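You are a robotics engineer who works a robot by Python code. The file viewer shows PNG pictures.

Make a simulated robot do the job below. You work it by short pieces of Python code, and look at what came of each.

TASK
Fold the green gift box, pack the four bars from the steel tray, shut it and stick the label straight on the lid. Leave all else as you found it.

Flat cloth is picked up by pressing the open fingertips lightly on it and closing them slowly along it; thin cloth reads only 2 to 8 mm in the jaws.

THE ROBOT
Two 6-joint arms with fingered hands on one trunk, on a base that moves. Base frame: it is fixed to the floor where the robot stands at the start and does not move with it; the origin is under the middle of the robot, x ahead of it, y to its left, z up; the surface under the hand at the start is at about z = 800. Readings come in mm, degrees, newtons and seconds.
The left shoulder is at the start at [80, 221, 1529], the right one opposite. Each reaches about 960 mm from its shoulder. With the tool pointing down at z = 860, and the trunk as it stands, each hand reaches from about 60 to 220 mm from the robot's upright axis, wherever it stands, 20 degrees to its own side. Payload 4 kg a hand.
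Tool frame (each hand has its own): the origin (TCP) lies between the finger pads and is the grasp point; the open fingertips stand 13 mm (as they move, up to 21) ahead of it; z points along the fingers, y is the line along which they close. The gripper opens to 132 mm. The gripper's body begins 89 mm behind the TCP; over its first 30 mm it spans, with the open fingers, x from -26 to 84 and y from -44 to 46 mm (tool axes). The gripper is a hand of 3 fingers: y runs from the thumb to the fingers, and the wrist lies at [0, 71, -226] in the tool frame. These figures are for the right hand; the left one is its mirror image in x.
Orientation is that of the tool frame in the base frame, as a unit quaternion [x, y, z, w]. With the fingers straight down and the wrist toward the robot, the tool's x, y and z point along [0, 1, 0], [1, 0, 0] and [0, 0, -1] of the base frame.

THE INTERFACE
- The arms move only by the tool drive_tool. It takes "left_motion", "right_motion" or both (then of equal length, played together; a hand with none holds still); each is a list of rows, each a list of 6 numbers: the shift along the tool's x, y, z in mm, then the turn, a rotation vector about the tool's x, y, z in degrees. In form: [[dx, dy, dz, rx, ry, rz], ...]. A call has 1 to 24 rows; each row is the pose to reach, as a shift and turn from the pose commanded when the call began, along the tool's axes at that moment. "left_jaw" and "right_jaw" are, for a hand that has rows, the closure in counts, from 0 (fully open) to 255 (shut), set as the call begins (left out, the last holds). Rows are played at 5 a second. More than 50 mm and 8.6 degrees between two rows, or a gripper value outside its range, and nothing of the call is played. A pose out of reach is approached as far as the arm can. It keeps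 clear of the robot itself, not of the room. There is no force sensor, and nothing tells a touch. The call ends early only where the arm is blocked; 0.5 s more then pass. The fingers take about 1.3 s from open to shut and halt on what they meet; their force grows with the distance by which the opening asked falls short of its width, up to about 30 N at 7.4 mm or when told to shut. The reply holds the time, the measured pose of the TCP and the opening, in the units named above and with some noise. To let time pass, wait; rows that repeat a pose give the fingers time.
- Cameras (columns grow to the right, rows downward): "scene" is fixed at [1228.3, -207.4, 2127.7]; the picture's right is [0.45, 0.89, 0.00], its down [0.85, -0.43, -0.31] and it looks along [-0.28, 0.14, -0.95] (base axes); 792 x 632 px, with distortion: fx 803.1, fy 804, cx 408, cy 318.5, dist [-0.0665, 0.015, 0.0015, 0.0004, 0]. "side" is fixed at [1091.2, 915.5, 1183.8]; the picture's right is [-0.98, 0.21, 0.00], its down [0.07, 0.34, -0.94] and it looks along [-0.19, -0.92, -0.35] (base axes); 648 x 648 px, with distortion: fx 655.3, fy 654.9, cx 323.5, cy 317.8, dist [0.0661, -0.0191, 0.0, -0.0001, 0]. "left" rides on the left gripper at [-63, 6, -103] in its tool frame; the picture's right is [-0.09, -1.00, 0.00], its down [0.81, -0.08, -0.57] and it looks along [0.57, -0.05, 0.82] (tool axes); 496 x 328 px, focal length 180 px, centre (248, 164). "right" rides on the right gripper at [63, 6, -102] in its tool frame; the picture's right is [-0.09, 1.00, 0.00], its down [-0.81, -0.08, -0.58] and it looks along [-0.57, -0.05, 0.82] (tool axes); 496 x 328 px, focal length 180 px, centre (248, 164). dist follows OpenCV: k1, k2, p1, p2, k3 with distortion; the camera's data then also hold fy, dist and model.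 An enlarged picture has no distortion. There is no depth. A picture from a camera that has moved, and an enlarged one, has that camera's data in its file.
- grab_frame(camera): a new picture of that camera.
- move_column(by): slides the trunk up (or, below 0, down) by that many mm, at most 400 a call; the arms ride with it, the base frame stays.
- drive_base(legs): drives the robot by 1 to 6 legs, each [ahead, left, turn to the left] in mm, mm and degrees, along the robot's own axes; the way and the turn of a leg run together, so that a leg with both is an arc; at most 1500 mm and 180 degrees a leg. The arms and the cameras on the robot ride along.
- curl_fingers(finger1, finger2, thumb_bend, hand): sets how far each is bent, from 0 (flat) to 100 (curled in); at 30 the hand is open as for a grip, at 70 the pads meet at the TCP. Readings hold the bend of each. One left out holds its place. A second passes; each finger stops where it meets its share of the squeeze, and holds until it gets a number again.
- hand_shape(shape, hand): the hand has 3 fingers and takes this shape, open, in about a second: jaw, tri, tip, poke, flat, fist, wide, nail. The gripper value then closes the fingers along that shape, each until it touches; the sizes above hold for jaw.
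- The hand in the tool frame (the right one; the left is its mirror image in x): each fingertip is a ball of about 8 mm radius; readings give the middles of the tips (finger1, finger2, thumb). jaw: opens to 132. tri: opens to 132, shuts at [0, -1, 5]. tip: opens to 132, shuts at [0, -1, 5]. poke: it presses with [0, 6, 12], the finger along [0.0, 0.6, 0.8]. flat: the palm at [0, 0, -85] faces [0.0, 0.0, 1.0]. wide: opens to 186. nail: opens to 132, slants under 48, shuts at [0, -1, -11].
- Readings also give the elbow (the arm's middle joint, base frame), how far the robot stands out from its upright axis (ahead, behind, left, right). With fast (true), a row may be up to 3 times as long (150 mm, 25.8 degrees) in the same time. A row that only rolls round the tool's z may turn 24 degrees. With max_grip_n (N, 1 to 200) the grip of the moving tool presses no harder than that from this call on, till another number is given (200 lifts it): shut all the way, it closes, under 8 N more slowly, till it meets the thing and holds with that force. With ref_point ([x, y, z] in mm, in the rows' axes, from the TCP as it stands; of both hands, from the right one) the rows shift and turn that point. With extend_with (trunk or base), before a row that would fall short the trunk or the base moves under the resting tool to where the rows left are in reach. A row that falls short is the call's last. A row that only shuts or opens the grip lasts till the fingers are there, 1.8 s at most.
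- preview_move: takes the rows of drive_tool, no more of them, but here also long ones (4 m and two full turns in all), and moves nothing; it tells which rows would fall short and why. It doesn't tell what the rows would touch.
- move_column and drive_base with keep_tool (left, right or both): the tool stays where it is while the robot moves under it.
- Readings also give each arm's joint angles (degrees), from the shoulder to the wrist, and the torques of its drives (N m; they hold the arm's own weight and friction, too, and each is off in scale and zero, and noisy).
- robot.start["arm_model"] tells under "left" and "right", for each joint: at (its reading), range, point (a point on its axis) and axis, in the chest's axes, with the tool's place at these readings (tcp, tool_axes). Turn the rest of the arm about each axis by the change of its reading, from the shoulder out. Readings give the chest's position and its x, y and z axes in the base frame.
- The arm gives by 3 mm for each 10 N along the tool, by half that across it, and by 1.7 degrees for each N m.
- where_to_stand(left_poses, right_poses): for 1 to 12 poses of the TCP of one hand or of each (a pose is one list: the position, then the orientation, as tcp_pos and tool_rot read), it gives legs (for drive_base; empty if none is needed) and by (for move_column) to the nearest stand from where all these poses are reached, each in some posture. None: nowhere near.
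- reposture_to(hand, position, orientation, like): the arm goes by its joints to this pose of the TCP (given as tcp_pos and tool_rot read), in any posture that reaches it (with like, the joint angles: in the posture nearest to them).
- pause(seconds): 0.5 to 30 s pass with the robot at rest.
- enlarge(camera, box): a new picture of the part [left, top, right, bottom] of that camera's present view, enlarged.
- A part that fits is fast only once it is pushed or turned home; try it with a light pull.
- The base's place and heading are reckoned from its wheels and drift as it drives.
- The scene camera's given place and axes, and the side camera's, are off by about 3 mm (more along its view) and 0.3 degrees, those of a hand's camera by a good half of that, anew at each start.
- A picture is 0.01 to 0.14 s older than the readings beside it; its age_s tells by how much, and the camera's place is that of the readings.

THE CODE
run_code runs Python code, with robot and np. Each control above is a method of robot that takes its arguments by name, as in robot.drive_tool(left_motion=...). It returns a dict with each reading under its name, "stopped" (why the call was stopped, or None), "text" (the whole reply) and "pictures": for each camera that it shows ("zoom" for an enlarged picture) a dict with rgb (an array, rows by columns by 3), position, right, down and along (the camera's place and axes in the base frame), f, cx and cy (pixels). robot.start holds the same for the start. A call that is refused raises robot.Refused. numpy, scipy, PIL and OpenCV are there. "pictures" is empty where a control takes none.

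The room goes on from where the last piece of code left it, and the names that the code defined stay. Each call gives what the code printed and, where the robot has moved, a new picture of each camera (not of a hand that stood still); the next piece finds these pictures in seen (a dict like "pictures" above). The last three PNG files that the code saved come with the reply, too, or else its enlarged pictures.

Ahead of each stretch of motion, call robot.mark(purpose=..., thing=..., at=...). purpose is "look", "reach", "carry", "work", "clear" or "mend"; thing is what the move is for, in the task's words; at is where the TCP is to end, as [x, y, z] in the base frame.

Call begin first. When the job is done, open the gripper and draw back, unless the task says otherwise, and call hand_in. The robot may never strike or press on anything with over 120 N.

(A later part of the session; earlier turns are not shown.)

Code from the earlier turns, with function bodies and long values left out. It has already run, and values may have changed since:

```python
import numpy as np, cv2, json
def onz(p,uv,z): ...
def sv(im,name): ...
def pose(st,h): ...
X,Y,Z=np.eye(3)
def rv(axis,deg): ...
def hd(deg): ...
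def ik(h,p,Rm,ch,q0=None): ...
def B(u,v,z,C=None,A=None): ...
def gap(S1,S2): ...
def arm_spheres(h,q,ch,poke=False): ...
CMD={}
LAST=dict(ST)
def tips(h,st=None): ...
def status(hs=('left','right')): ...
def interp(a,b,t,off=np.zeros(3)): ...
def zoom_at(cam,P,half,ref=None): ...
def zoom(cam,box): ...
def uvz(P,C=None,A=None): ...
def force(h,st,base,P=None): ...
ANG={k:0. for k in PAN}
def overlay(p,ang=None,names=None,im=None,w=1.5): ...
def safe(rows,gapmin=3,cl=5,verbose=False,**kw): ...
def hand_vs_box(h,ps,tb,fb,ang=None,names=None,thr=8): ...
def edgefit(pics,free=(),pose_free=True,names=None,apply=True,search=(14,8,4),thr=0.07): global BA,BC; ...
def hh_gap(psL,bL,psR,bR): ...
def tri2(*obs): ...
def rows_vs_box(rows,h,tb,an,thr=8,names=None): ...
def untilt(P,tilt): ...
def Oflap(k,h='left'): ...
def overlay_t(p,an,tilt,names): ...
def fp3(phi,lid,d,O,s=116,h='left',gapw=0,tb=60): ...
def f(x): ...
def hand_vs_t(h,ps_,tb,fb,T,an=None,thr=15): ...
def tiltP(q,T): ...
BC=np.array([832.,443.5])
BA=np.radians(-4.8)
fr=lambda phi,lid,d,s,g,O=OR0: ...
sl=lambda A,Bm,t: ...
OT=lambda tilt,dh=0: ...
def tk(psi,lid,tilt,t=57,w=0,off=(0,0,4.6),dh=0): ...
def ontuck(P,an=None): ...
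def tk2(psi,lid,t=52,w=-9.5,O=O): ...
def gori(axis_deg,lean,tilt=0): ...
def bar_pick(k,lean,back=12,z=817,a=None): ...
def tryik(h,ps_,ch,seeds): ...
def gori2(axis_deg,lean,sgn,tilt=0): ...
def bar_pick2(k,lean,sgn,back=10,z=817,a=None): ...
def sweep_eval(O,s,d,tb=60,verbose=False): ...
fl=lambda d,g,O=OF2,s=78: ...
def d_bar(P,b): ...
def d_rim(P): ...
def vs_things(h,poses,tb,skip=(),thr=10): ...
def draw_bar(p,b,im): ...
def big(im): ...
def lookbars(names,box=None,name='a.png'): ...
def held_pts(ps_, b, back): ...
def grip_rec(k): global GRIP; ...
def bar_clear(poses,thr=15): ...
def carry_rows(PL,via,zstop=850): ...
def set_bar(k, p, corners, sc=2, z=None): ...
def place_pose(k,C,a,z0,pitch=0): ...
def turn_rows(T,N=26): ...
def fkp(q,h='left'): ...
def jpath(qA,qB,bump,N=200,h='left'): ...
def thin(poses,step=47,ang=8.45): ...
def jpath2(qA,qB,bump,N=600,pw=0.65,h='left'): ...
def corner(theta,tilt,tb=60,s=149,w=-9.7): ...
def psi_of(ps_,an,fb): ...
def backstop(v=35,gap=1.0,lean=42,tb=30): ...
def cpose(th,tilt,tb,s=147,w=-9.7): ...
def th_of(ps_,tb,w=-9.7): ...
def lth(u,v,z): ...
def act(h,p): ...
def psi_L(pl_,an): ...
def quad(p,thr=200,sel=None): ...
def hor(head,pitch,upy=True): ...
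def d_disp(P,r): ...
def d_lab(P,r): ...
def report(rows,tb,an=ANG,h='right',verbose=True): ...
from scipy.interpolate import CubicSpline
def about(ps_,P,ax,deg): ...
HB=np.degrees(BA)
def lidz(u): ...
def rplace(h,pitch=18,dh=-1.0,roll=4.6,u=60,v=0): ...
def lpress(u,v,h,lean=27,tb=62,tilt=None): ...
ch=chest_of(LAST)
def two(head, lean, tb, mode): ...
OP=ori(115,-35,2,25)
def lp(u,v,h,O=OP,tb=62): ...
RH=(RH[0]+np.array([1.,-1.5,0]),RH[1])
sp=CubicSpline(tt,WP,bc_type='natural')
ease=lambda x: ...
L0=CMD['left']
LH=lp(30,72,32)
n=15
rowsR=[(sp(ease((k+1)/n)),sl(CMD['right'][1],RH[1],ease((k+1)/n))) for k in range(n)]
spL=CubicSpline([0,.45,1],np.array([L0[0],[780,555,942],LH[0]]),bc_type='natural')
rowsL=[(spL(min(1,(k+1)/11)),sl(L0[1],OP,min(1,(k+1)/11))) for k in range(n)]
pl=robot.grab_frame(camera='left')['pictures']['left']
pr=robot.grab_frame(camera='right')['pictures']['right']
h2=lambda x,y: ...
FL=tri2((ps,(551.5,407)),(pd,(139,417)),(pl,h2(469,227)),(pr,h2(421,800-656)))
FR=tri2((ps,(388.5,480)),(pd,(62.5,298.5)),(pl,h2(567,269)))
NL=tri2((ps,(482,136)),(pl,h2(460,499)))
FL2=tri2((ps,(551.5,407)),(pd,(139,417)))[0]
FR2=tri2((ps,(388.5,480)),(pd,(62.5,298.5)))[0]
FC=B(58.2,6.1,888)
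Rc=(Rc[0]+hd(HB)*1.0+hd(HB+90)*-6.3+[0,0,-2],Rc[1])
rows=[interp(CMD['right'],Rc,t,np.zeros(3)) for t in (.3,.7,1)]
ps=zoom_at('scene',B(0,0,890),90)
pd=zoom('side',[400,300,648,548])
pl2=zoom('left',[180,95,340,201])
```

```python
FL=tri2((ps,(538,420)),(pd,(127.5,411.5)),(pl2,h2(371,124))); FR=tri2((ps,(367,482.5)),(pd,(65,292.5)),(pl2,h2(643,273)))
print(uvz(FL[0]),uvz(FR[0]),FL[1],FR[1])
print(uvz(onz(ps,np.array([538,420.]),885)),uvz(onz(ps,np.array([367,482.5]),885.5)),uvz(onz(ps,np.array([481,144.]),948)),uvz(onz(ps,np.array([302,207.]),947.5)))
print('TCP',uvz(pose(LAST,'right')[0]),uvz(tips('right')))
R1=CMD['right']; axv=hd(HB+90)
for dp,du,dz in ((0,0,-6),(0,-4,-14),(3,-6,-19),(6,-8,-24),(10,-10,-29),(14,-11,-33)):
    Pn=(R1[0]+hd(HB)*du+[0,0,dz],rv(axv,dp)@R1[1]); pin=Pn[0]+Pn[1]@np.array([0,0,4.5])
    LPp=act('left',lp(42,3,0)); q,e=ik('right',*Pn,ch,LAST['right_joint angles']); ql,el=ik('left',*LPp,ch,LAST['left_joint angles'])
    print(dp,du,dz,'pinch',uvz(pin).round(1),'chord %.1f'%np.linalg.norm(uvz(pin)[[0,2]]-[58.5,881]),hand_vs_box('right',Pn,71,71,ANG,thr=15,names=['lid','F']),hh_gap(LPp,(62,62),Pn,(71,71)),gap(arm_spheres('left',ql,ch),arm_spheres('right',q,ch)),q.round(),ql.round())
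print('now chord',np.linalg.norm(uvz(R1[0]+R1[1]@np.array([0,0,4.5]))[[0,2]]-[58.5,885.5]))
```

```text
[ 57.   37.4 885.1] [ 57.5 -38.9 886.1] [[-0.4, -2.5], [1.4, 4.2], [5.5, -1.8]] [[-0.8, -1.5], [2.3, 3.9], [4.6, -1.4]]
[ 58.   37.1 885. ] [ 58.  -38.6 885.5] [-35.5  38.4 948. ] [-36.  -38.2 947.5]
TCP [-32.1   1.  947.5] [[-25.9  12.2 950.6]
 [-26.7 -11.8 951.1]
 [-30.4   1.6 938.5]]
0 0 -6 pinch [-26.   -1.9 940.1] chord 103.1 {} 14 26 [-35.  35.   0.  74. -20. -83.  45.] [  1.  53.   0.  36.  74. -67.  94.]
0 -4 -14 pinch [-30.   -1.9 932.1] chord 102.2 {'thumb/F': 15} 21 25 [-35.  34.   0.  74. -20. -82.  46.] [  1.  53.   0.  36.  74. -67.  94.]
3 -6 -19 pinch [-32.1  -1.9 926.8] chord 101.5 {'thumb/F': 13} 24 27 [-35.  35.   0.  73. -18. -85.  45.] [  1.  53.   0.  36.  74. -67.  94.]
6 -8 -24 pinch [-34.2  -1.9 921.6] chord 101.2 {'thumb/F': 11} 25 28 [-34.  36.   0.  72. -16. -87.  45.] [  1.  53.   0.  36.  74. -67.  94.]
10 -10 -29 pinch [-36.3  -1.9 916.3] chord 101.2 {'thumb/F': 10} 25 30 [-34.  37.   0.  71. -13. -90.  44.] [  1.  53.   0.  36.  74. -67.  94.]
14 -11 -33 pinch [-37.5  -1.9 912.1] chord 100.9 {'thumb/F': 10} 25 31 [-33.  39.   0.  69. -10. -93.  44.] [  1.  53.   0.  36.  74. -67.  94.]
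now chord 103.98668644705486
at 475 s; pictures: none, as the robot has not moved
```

```python
LOf=np.array([5.3,-0.5,-3.0])
seq=((0,0,-5),(2,-3.5,-12),(5,-8,-19),(8,-10.5,-25),(12,-12,-30))
rowsR=[(R1[0]+hd(HB)*du+[0,0,dz],rv(axv,dp)@R1[1]) for dp,du,dz in seq]
for Pn in rowsR: print('%.1f'%np.linalg.norm(uvz(Pn[0]+Pn[1]@np.array([0,0,4.5]))[[0,2]]-[58.5,881]),hand_vs_box('right',Pn,71,71,ANG,thr=15,names=['lid','F']),end=' ')
rowsL=[lp(33,64,32),lp(36,50,32),lp(39,32,29),lp(41,15,24),lp(42,4,18)]
print([hh_gap(act('left',a),(62,62),b,(71,71)) for a,b in zip(rowsL,rowsR)])
robot.mark(purpose='carry',thing='label',at=rowsR[-1][0].round().tolist())
r=safe({'left':rowsL,'right':rowsR}); status(); print(uvz(tips('left')).round(1))
ps=zoom_at('scene',B(0,0,890),90); sv(np.asarray(ps['rgb']).astype(np.uint8),'a.png')
pd=zoom('side',[400,300,648,548]); sv(np.asarray(pd['rgb']).astype(np.uint8),'b.png')
pl=robot.grab_frame(camera='left')['pictures']['left']; pr2=zoom('right',[150,40,350,172])
sv(np.vstack([big(pl['rgb']),big(pr2['rgb'])]),'c.png')
```

```text
103.7 {} 102.8 {} 103.3 {'thumb/F': 15} 103.1 {'thumb/F': 12} 102.8 {'thumb/F': 12} [55, 48, 41, 35, 32]
rows 5 {'err': 0, 'gap': 30, 'dq': 4, 'stand': 197, 'disp': 100, 'table': 95, 'basket': 100}
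l tcp [876.8 430.1 925.6] off [-4.3 -0.2  3.9] [-0.2 -0.1 -0.3] w 26.6 q [  2  51  42  73 -68  98] {'stand': 455, 'disp': 331, 'table': 123, 'basket': 127}
   tips [[881.9, 448.7, 908.3], [860.7, 438.9, 908.9], [885.8, 410.3, 936.1]] bend [61.0, 62.0, 62.0] tq [-0.44, 15.04, -3.88, 5.65, 1.01, 0.39, -0.26]
r tcp [782.2 448.9 916.9] off [-3.7  2.2 -0.5] [-0.1  0.   0.4] w 0.0 q [-34  37  72 -12 -92  44] {'stand': 198, 'disp': 103, 'table': 95, 'basket': 107}
   tips [[790.0, 459.4, 918.7], [786.7, 435.8, 921.1], [782.1, 449.5, 907.7]] bend [72.0, 71.0, 71.0] tq [0.84, 29.55, 1.52, 4.36, -0.4, 0.76, 0.09]
chest [55.2, 357.3, 1295.6] t 476.9 gap 31
[[ 53.    9.9 908.3]
 [ 32.9  -2.  908.9]
 [ 60.7 -28.  936.1]]
at 477 s; pictures: scene, right, left, side, a.png, b.png, c.png
```

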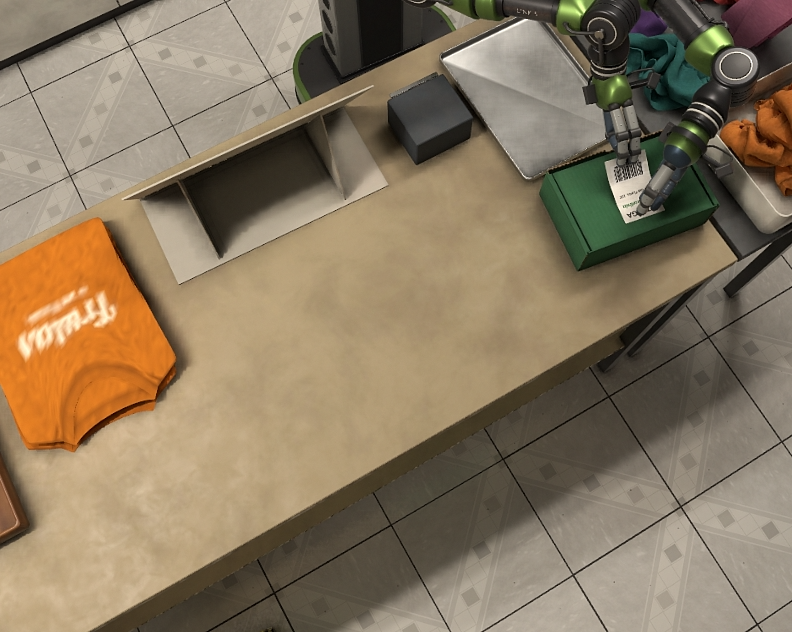

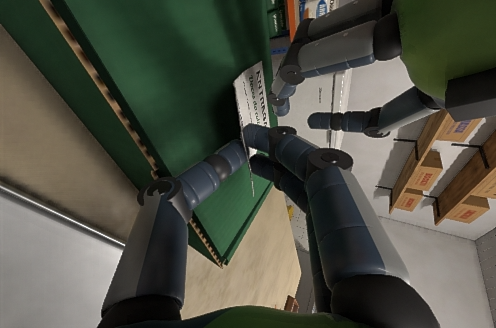

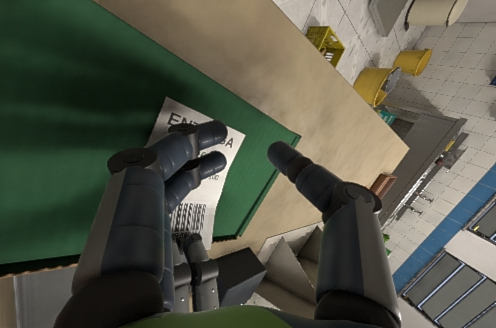

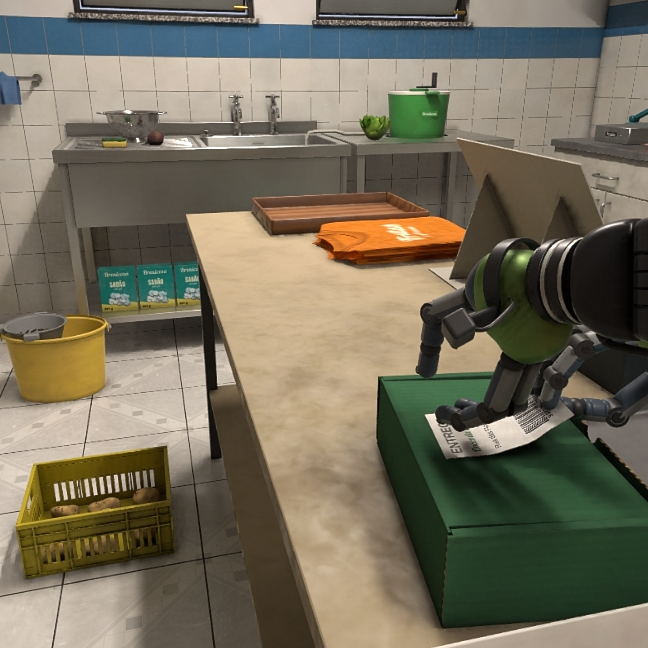

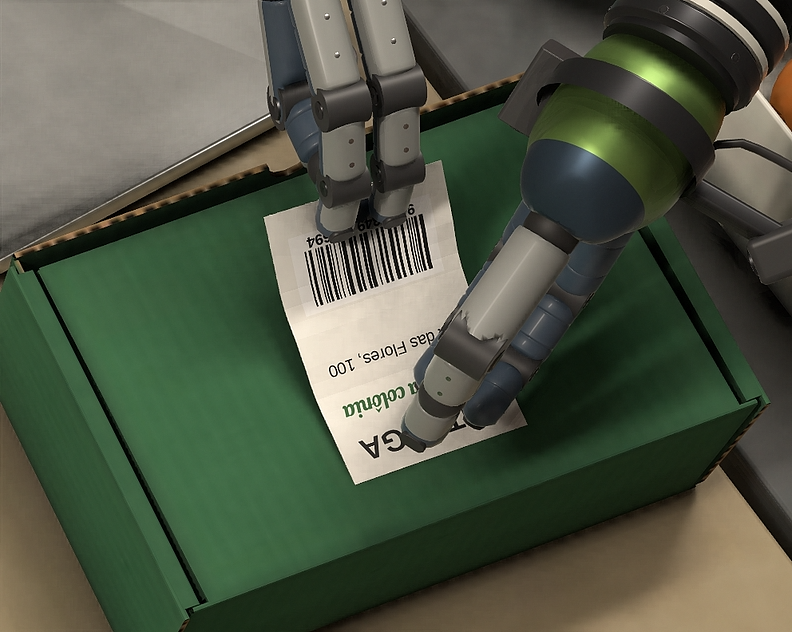

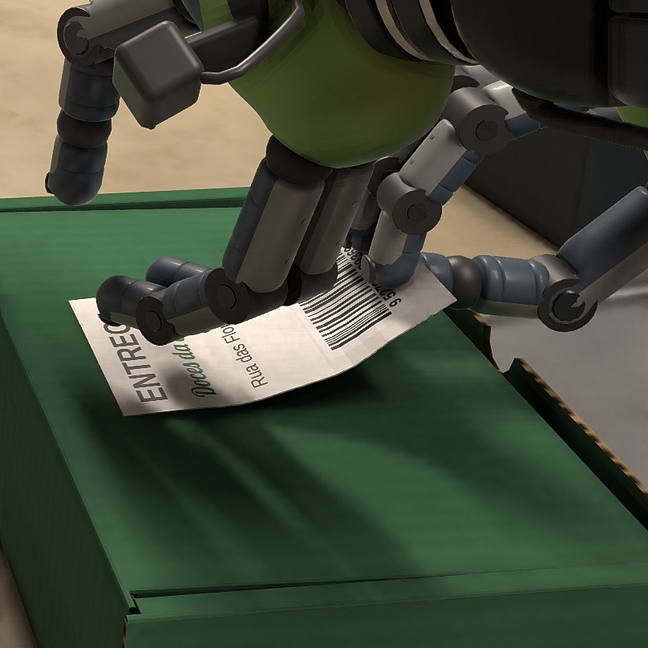

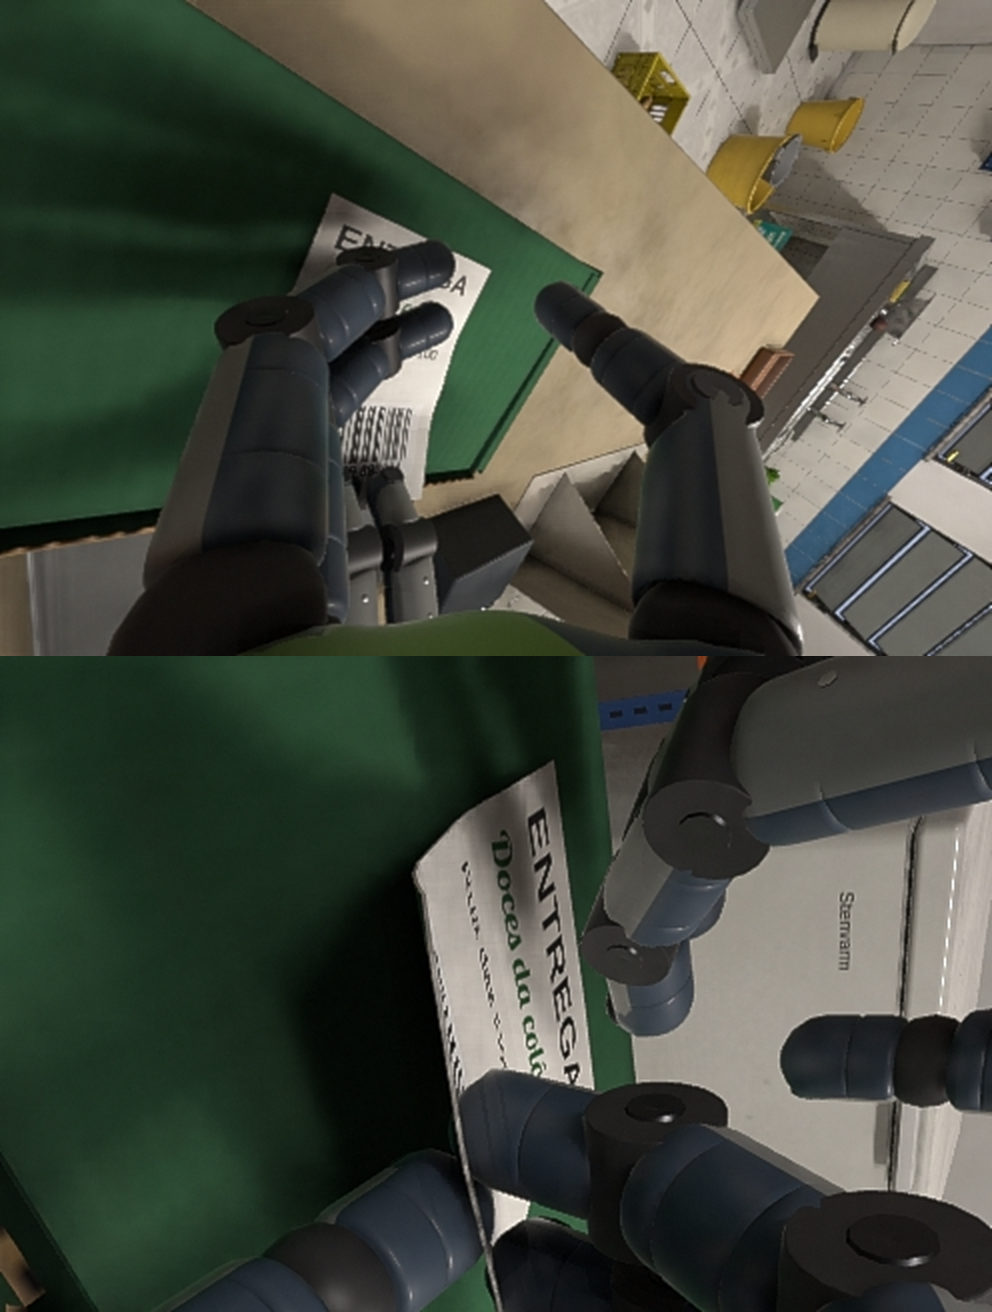

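```python
def ang_uv(a,b): return np.degrees(np.arctan2(-(a[0]-b[0]),a[1]-b[1]))
a=uvz(onz(ps,np.array([526.5,425.]),881.3)); b=uvz(onz(ps,np.array([355.5,484.]),881.3)); print(a,b,'heading',ang_uv(a,b))
a=uvz(onz(pd,np.array([123,415.5]),881.3)); b=uvz(onz(pd,np.array([69,300.]),881.3)); print(a,b,'heading',ang_uv(a,b))
a=uvz(onz(pd,np.array([133,590.]),881.3)); b=uvz(onz(pd,np.array([0,302.]),881.3)); print('hinge',a,b,'heading',ang_uv(a,b))
a=uvz(onz(pl,h2(332,193),881.3)); b=uvz(onz(pl,h2(491,271),881.3)); print(a,b,'heading',ang_uv(a,b))
a=uvz(onz(pl,h2(190,2),881.3)); b=uvz(onz(pl,h2(590,266),881.3)); print('hinge',a,b,'heading',ang_uv(a,b))
a=uvz(onz(ps,np.array([441,160.]),922)); b=uvz(onz(ps,np.array([264,217.]),922)); print('near',a,b,ang_uv(a,b))
```

```text
[ 57.1  33.8 881.3] [ 55.5 -41.3 881.3] heading -1.1638542556083822
[ 56.8  31.1 881.3] [ 55.  -44.8 881.3] heading -1.3633228407173603
hinge [ 78.3 115.9 881.3] [ 80.1 -45.9 881.3] heading 0.6333246645063841
[ 55.4  37.6 881.3] [ 53.7 -39.  881.3] heading -1.3147153383013288
hinge [ 80.5  78.9 881.3] [  80.6 -107.4  881.3] heading 0.028435578049737342
near [-45.8  34.4 922. ] [-48.2 -42.  922. ] -1.8574693175859804
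at 477 s; pictures: none, as the robot has not moved
```

```python
R2=CMD['right']; pin=R2[0]+R2[1]@np.array([0,0,4.5])
Rc=about(R2,pin,Z,1.4); Rc=(Rc[0]+hd(HB+90)*1.0+hd(HB)*0.5,Rc[1])
rowsR=[interp(R2,Rc,t,np.zeros(3)) for t in (.5,1)]; rowsL=[lp(39.5,2,12),lp(38,1,7)]
robot.mark(purpose='carry',thing='label',at=Rc[0].round().tolist())
r=safe({'left':rowsL,'right':rowsR}); status(); print(uvz(tips('left')).round(1))
ps=zoom_at('scene',B(0,0,890),90); sv(np.asarray(ps['rgb']).astype(np.uint8),'a.png')
pd=zoom('side',[400,300,648,548]); sv(np.asarray(pd['rgb']).astype(np.uint8),'b.png')
pl=robot.grab_frame(camera='left')['pictures']['left']; pr2=zoom('right',[150,40,350,172])
sv(np.vstack([big(pl['rgb']),big(pr2['rgb'])]),'c.png')
```

```text
rows 2 {'err': 0, 'gap': 31, 'dq': 3, 'stand': 196, 'disp': 103, 'table': 98, 'basket': 110}
l tcp [873.  427.2 913.4] off [-3.9 -0.5  2.9] [-0.4 -0.1 -0.1] w 26.6 q [  1  50  42  73 -68  96] {'stand': 450, 'disp': 325, 'table': 111, 'basket': 116}
   tips [[878.0, 445.8, 896.1], [856.9, 435.9, 896.7], [882.0, 407.4, 923.9]] bend [61.0, 62.0, 62.0] tq [0.09, 14.75, -3.88, 5.33, 1.06, 0.51, -0.21]
r tcp [783.7 449.7 917.7] off [-2.8  2.1  0.3] [-0.   0.1  0.3] w 0.0 q [-34  37  72 -11 -92  43] {'stand': 197, 'disp': 103, 'table': 98, 'basket': 109}
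   tips [[791.2, 460.4, 919.5], [788.5, 436.7, 921.9], [783.5, 450.3, 908.5]] bend [71.0, 71.0, 71.0] tq [0.37, 28.15, 1.75, 4.79, -0.42, 0.68, 0.07]
chest [55.0, 357.4, 1295.6] t 477.8 gap 30
[[ 49.5   6.6 896.1]
 [ 29.4  -5.4 896.7]
 [ 57.2 -31.2 923.9]]
at 478 s; pictures: scene, left, side, a.png, b.png, c.png
```

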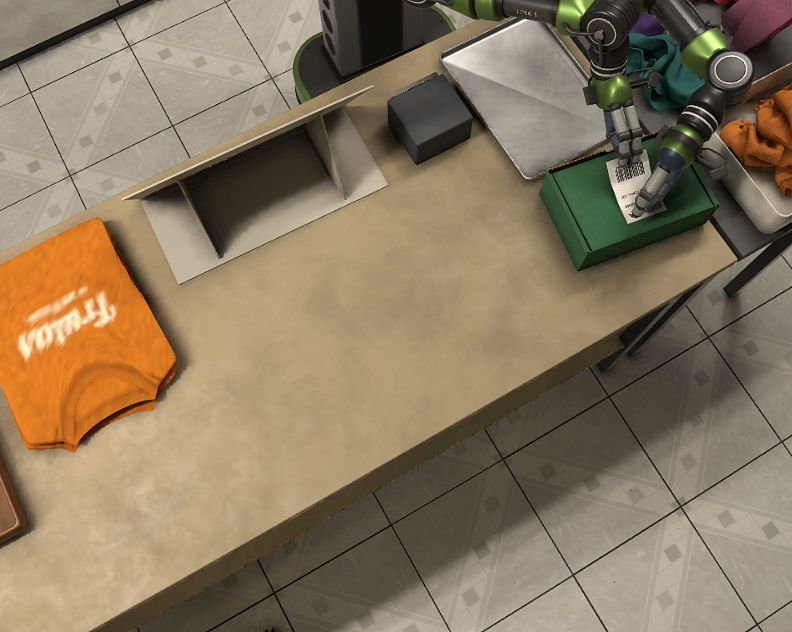

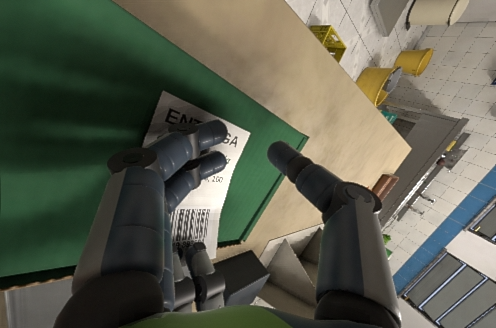

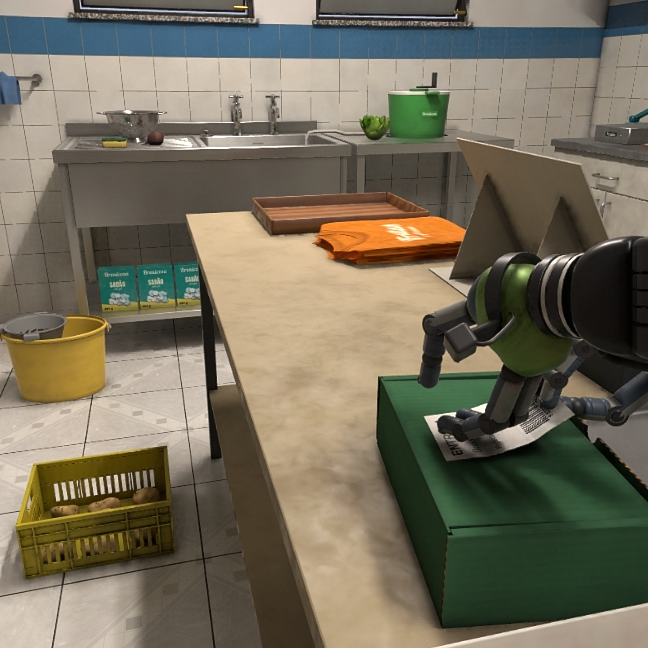

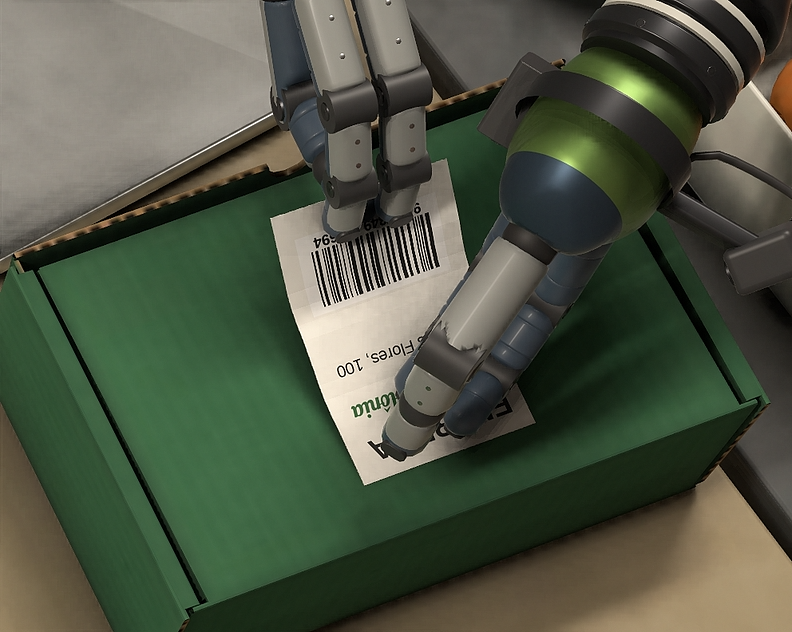

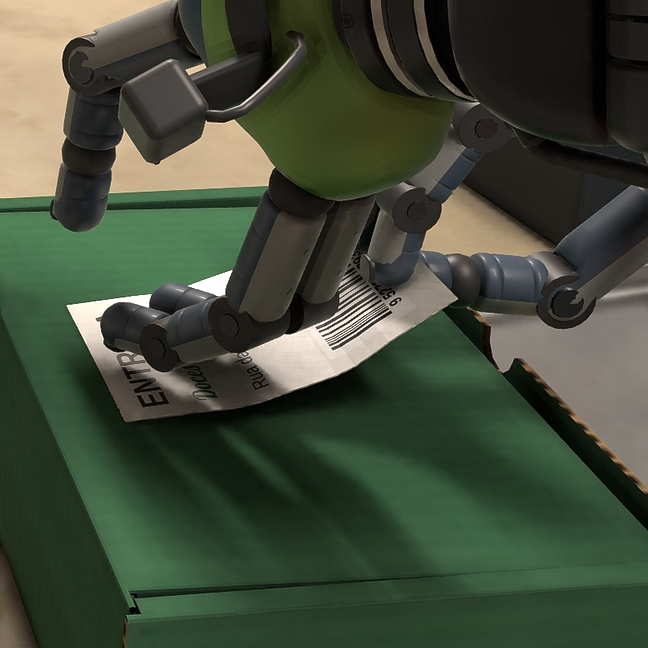

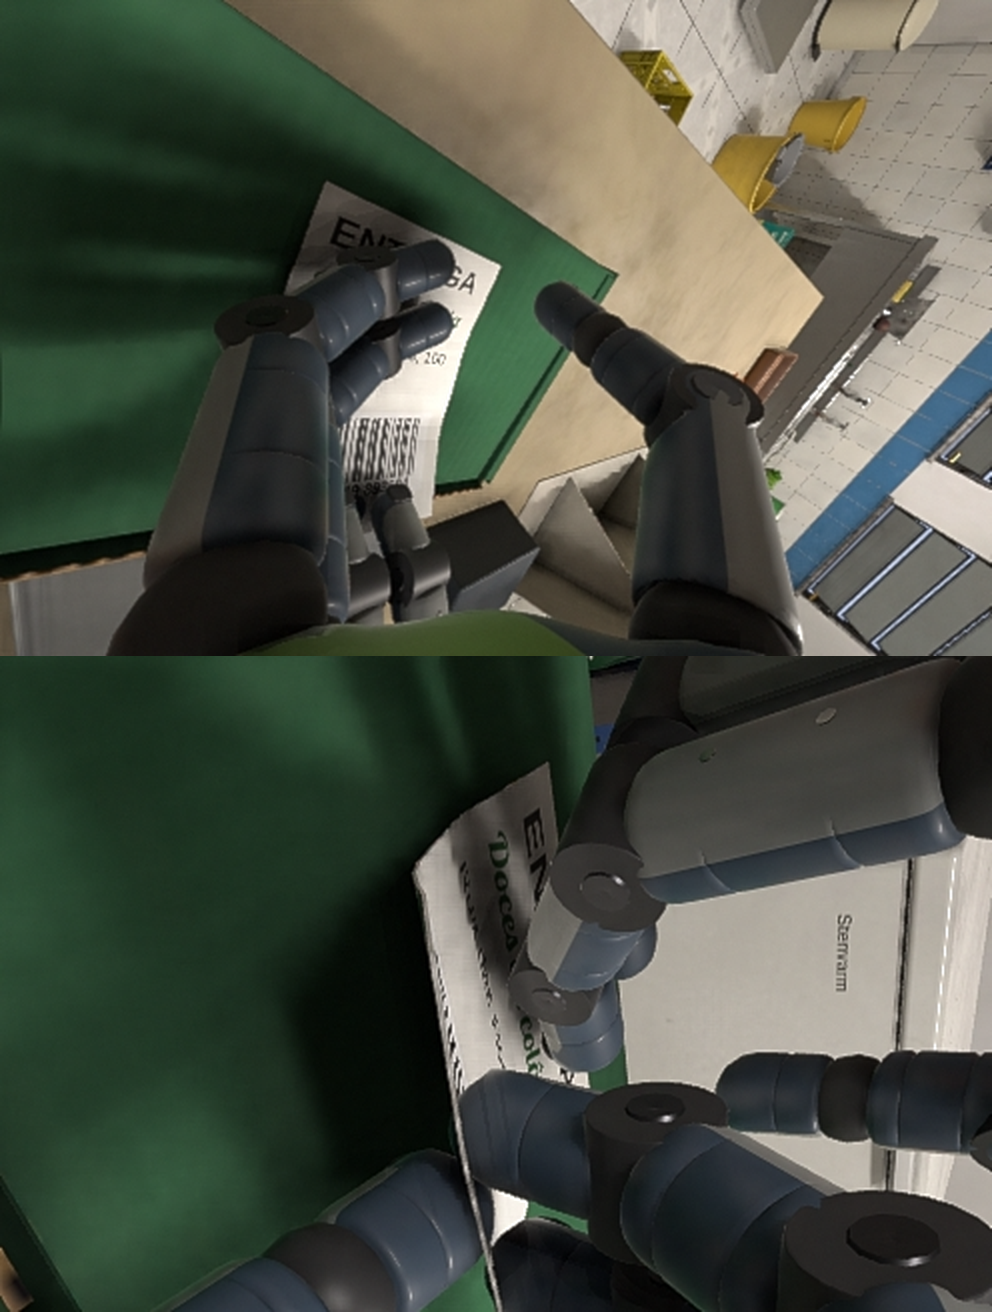

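```python
a=uvz(onz(ps,np.array([535.5,422.5]),881.3)); b=uvz(onz(ps,np.array([364,485.]),881.3)); h1=ang_uv(a,b); print(a,b,'heading',h1)
a=uvz(onz(pl,h2(327,181),881.3)); b=uvz(onz(pl,h2(501,265),881.3)); hL=ang_uv(a,b); print(a,b,'heading',hL)
assert abs(h1)<0.8 and abs(hL)<0.8
bl=list(LAST['left_joint torques'])
rowsL=[lp(38,1,3),lp(38,1,0),lp(38,1,-3),lp(38,1,-5)]
robot.mark(purpose='work',thing='label',at=rowsL[-1][0].round().tolist())
r=safe({'left':rowsL}); status(('left',)); print(uvz(tips('left')).round(1),force('left',LAST,bl,tips('left')[:2].mean(0))[0])
ps=zoom_at('scene',B(0,0,890),90); sv(np.asarray(ps['rgb']).astype(np.uint8),'a.png')
pd=zoom('side',[400,300,648,548]); sv(np.asarray(pd['rgb']).astype(np.uint8),'b.png')
pl=robot.grab_frame(camera='left')['pictures']['left']; pr2=zoom('right',[150,40,350,172])
sv(np.vstack([big(pl['rgb']),big(pr2['rgb'])]),'c.png')
```

```text
[ 57.4  37.6 881.3] [ 57.2 -38.3 881.3] heading -0.17140239333004922
[ 57.2  38.5 881.3] [ 57.3 -36.6 881.3] heading 0.11704460828260112
rows 4 {'err': 0, 'gap': 30, 'dq': 4, 'stand': 454, 'disp': 326, 'table': 95, 'basket': 102}
l tcp [872.7 429.7 903.6] off [-4.2  2.   5.1] [-0.2 -0.3 -0.2] w 26.6 q [  2  50  40  74 -67  94] {'stand': 453, 'disp': 324, 'table': 101, 'basket': 106}
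   tips [[879.4, 446.9, 888.2], [856.5, 437.4, 888.4], [881.6, 409.9, 914.1]] bend [63.0, 63.0, 62.0] tq [-0.38, 13.41, -4.42, 3.69, 0.54, 0.21, -0.39]
chest [54.4, 357.4, 1295.6] t 479.1 gap 
[[ 50.8   7.8 888.2]
 [ 28.8  -3.9 888.4]
 [ 56.6 -28.8 914.1]] [ 0.6 -0.4 -3.6]
at 479 s; pictures: scene, left, side, a.png, b.png, c.png
```

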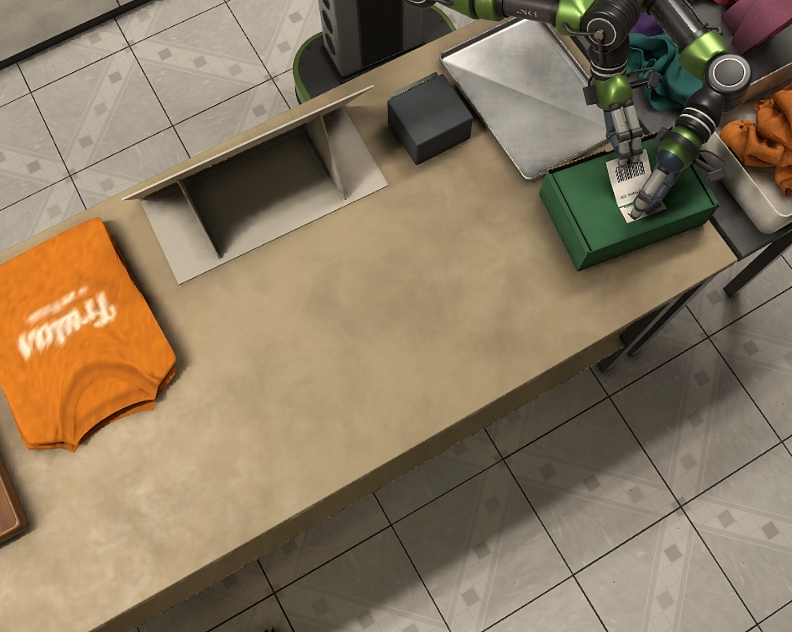

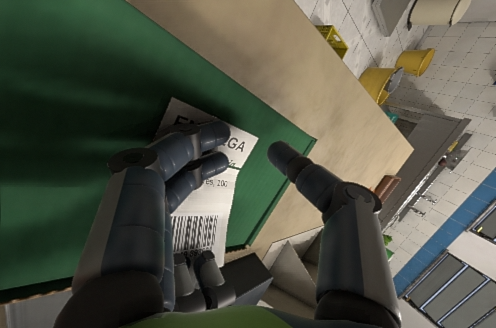

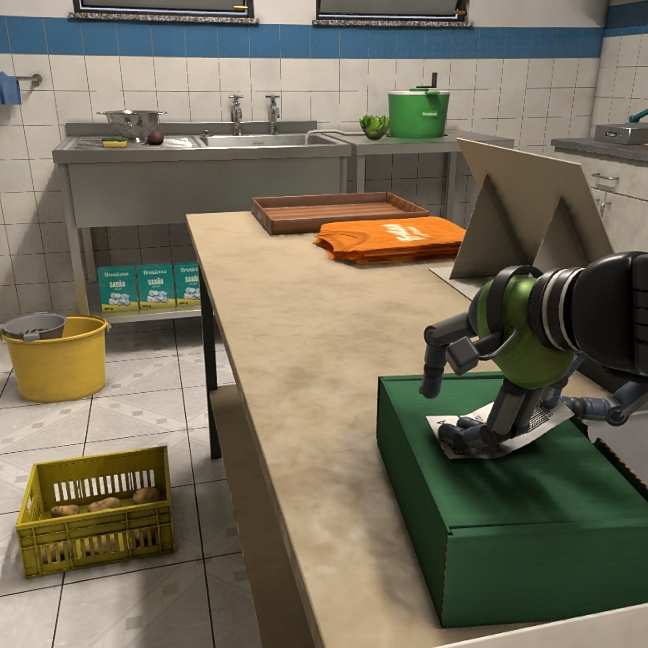

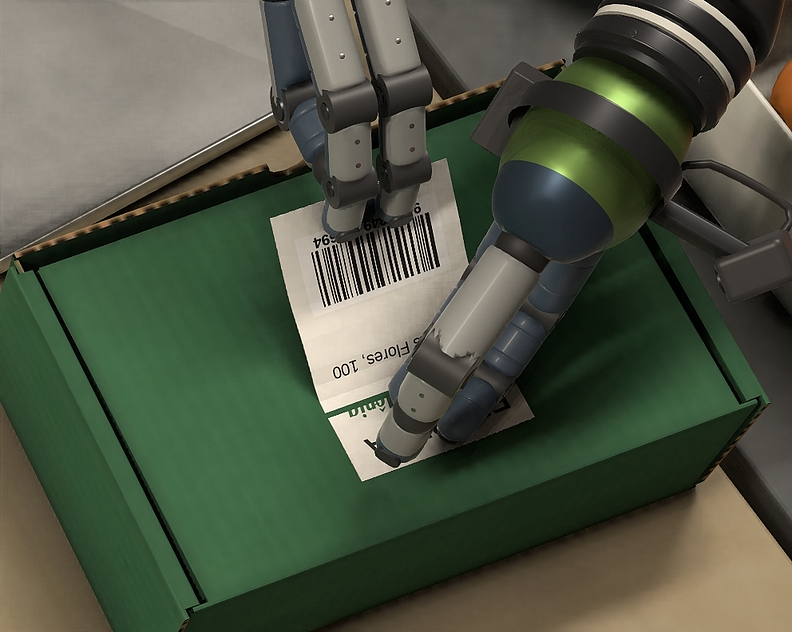

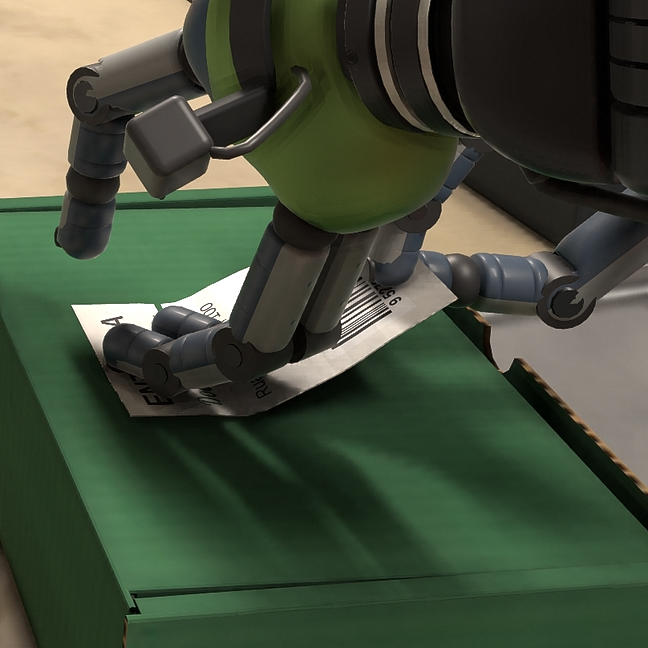

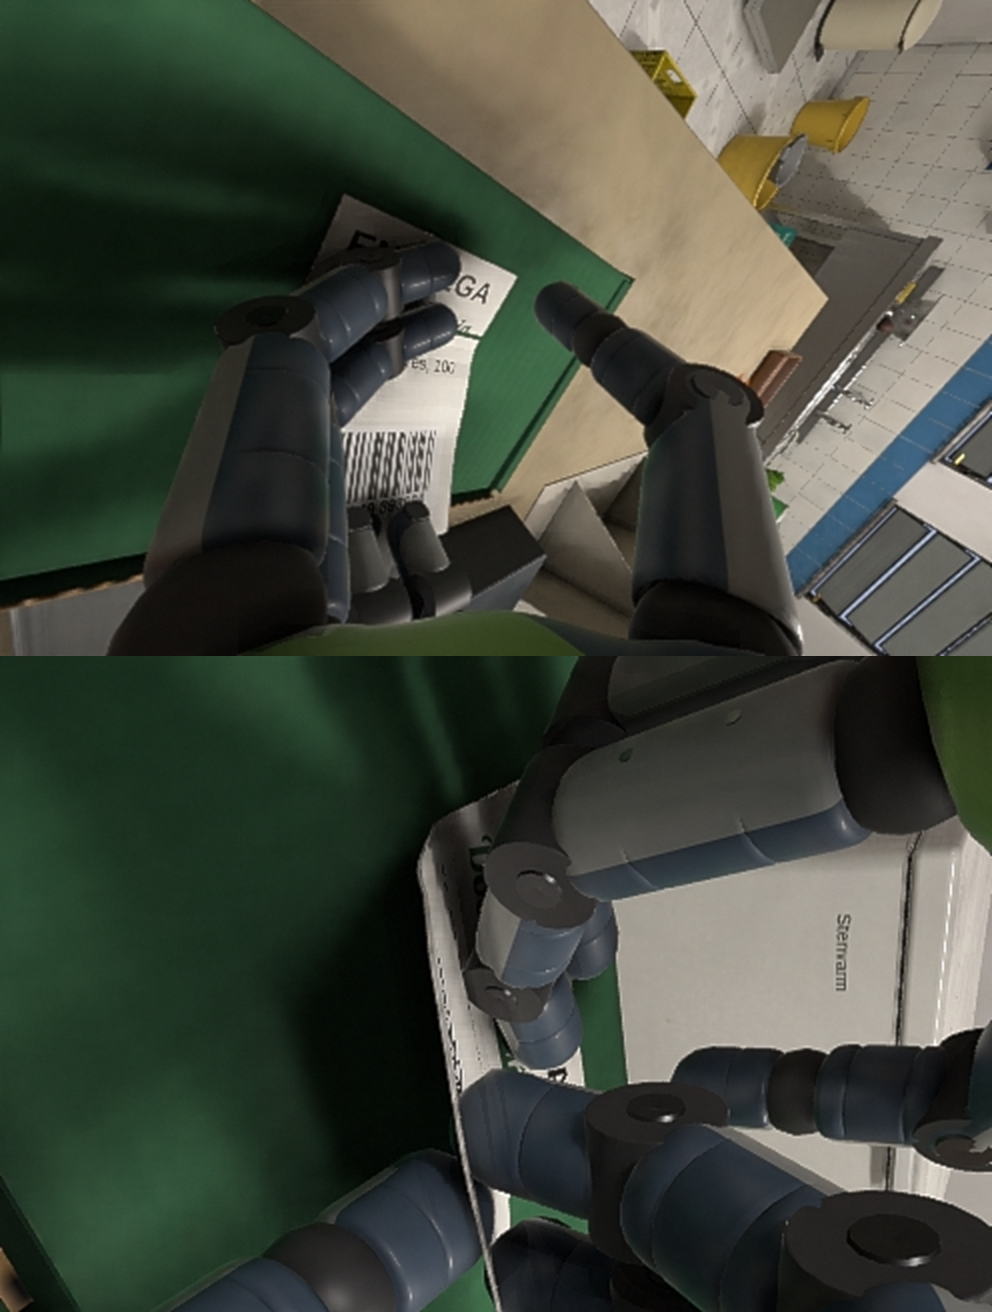

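```python
R3=CMD['right']; bk=-hd(HB)
rowsR=[(R3[0]+[0,0,1.5],R3[1]),(R3[0]+[0,0,3.5],R3[1]),(R3[0]+bk*10+[0,0,7],R3[1]),(R3[0]+bk*26+[0,0,12],R3[1]),(R3[0]+bk*50+hd(HB+90)*-8+[0,0,20],R3[1]),(R3[0]+bk*72+hd(HB+90)*-22+[0,0,27],R3[1])]
print([hand_vs_box('right',p,65,65,ANG,thr=15,names=['lid','F']) for p in rowsR])
robot.mark(purpose='clear',thing='label',at=rowsR[-1][0].round().tolist())
r=safe({'right':rowsR},right_jaw=225); status()
ps=zoom_at('scene',B(0,0,890),90); sv(np.asarray(ps['rgb']).astype(np.uint8),'a.png')
pd=zoom('side',[400,300,648,548]); sv(np.asarray(pd['rgb']).astype(np.uint8),'b.png')
pl=robot.grab_frame(camera='left')['pictures']['left']; pr2=zoom('right',[150,40,350,172])
sv(np.vstack([big(pl['rgb']),big(pr2['rgb'])]),'c.png')
```

```text
[{'thumb/lid': 13, 'thumb/F': 10}, {'thumb/F': 12}, {}, {}, {}, {}]
rows 6 {'err': 0, 'gap': 31, 'dq': 6, 'stand': 196, 'disp': 98, 'table': 99, 'basket': 112}
l tcp [871.4 429.6 905.6] off [-5.5  1.9  7.1] [-0.1 -0.2 -0.1] w 27.4 q [  2  51  40  74 -67  94] {'stand': 453, 'disp': 324, 'table': 103, 'basket': 108}
   tips [[876.3, 448.6, 888.8], [854.5, 438.1, 888.7], [880.4, 409.8, 916.0]] bend [61.0, 62.0, 62.0] tq [-0.22, 11.24, -3.7, 3.48, -0.02, 0.22, -0.16]
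r tcp [707.8 434.3 943.8] off [-4.8  1.5 -0.6] [ 0.1 -0.   0.6] w 17.0 q [ -37   27   93  -13 -104   43] {'stand': 200, 'disp': 101, 'table': 101, 'basket': 139}
   tips [[721.3, 442.9, 955.1], [717.5, 419.8, 954.0], [703.2, 436.9, 927.2]] bend [66.0, 66.0, 64.0] tq [0.24, 25.2, 1.79, 3.9, -0.53, 0.52, 0.1]
chest [54.2, 356.7, 1295.5] t 481.0 gap 39
at 481 s; pictures: scene, right, side, a.png, b.png, c.png
```

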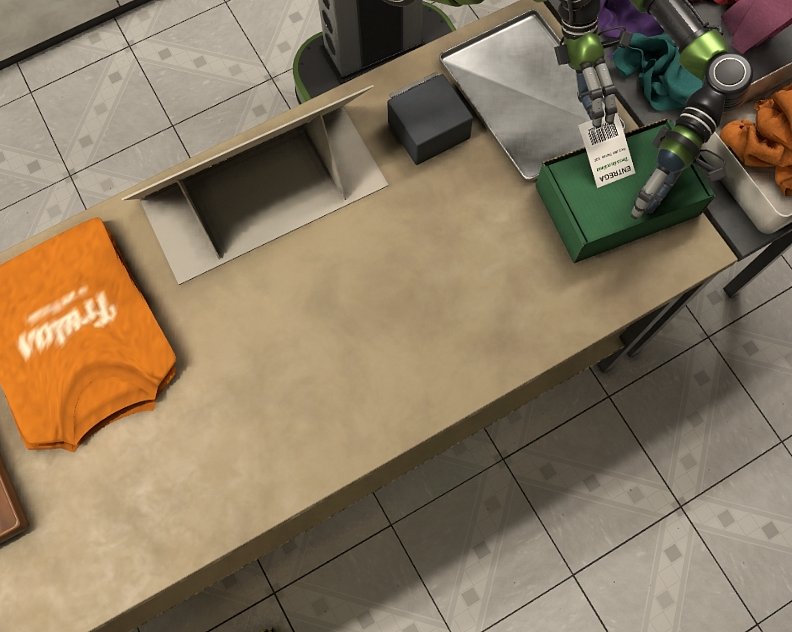

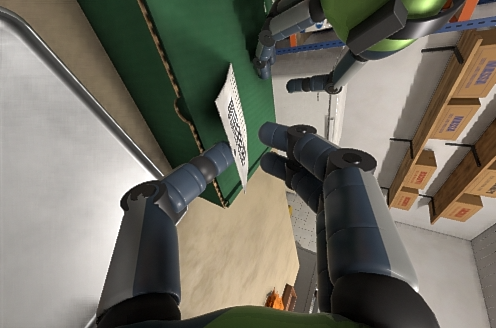

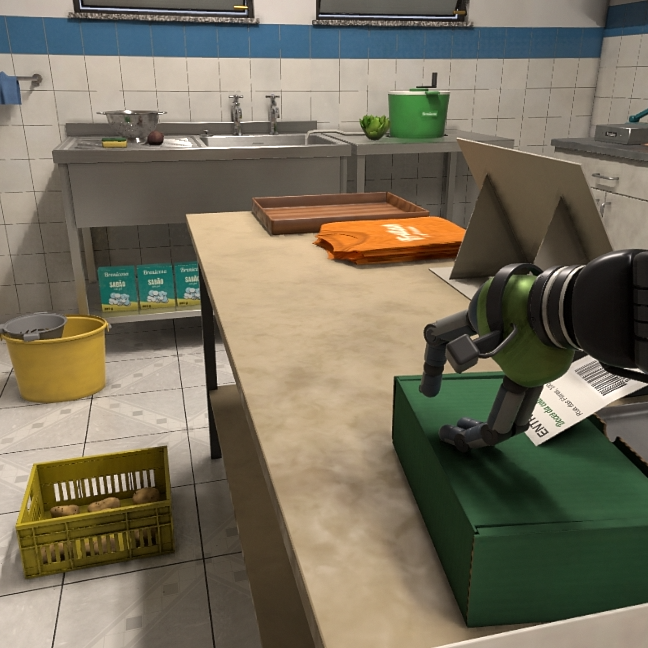

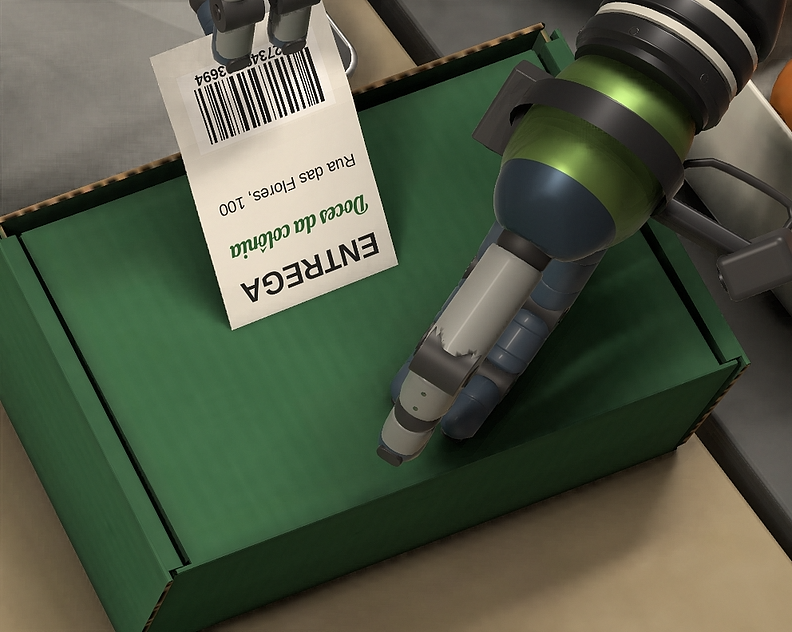

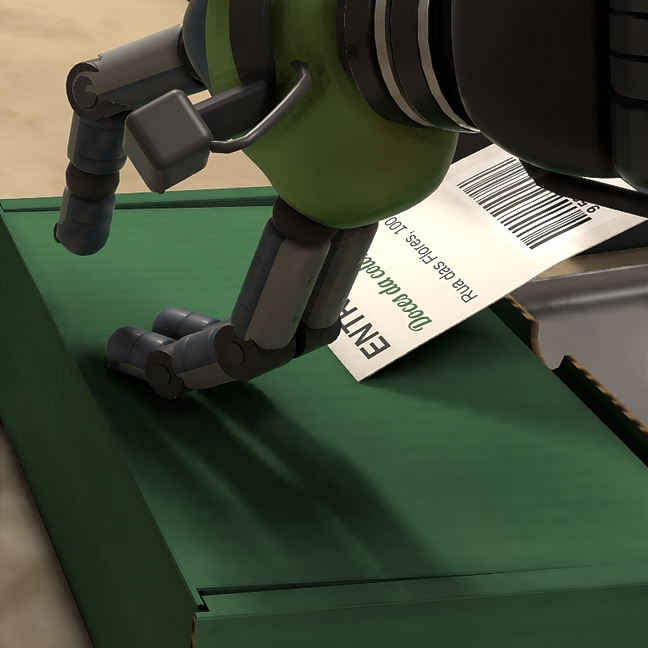

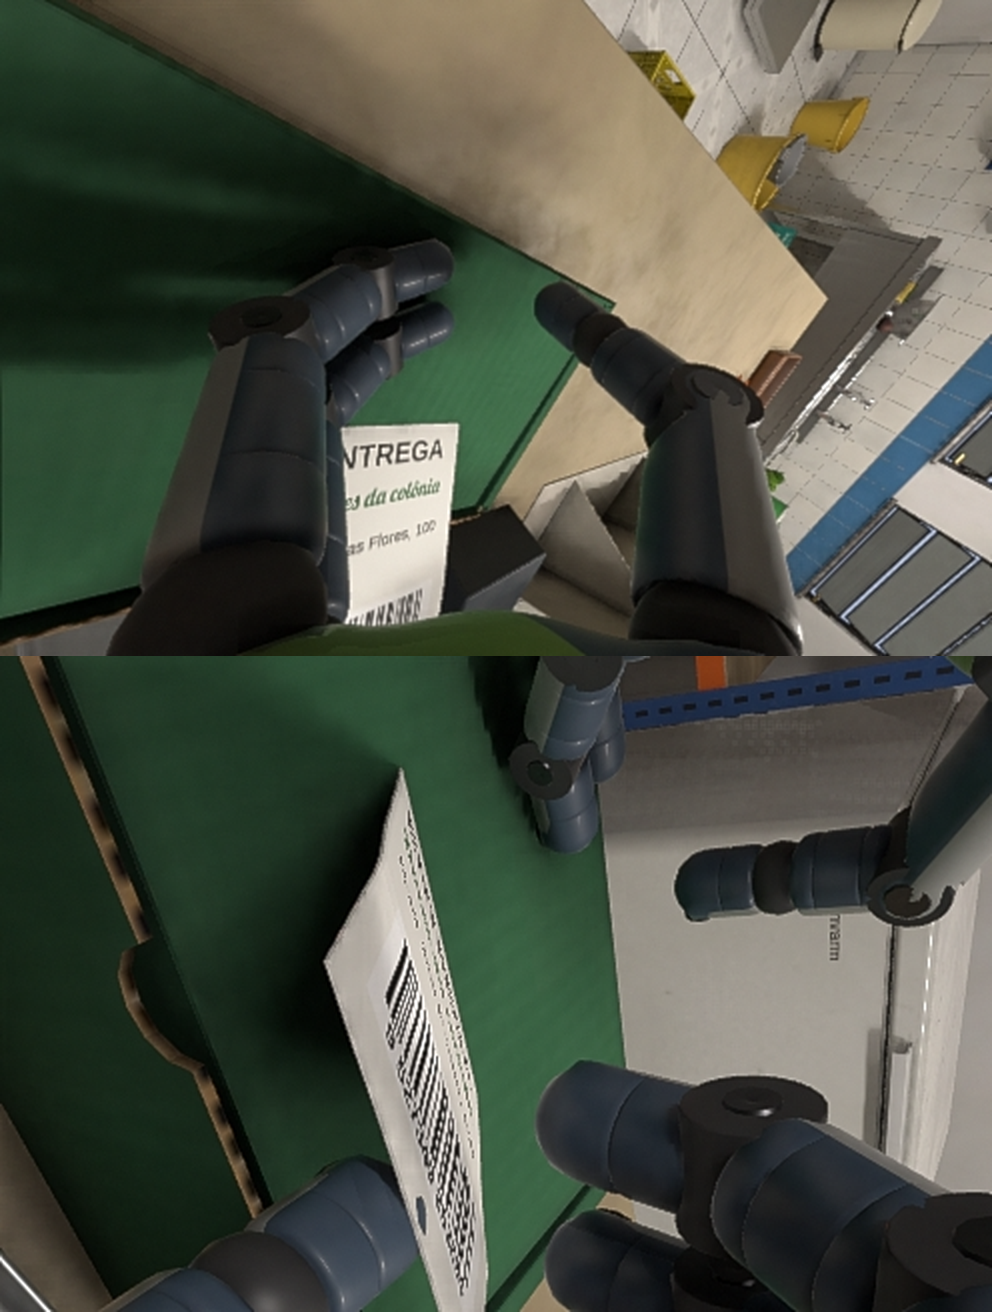

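```python
ps=zoom('scene',[490,70,790,310]); pd=zoom('side',[350,340,648,638])
BC=BC+np.array([-17,-2.])
edgefit([ps,pd],free=(),pose_free=True,names=['K','oR','oL','F'],apply=True); HB=np.degrees(BA)
edgefit([ps,pd],free=(),pose_free=True,names=['K','oR','oL','F'],apply=True); HB=np.degrees(BA)
sv(overlay(ps,names=['K','oR','oL','F','lid']),'a.png')
pz=zoom('right',[195,110,285,190]); sv(big(pz['rgb']),'b.png')
pa=zoom_at('scene',tips('right')[2],66); sv(np.asarray(pa['rgb']).astype(np.uint8),'c.png')
print(force('left',LAST,bl,tips('left')[:2].mean(0))[0])
```

```text
{} [-0.7  4.1  0.3] med 0.54 {'K': 109, 'oR': 69, 'oL': 47, 'F': 36}
box [810.4 446.3] -5.33635475921764
{} [-0. -0. -0.] med 0.56 {'K': 109, 'oR': 69, 'oL': 47, 'F': 36}
box [810.4 446.3] -5.336445560623491
[-1.   1.1 -5.1]
at 481 s; pictures: a.png, b.png, c.png
```

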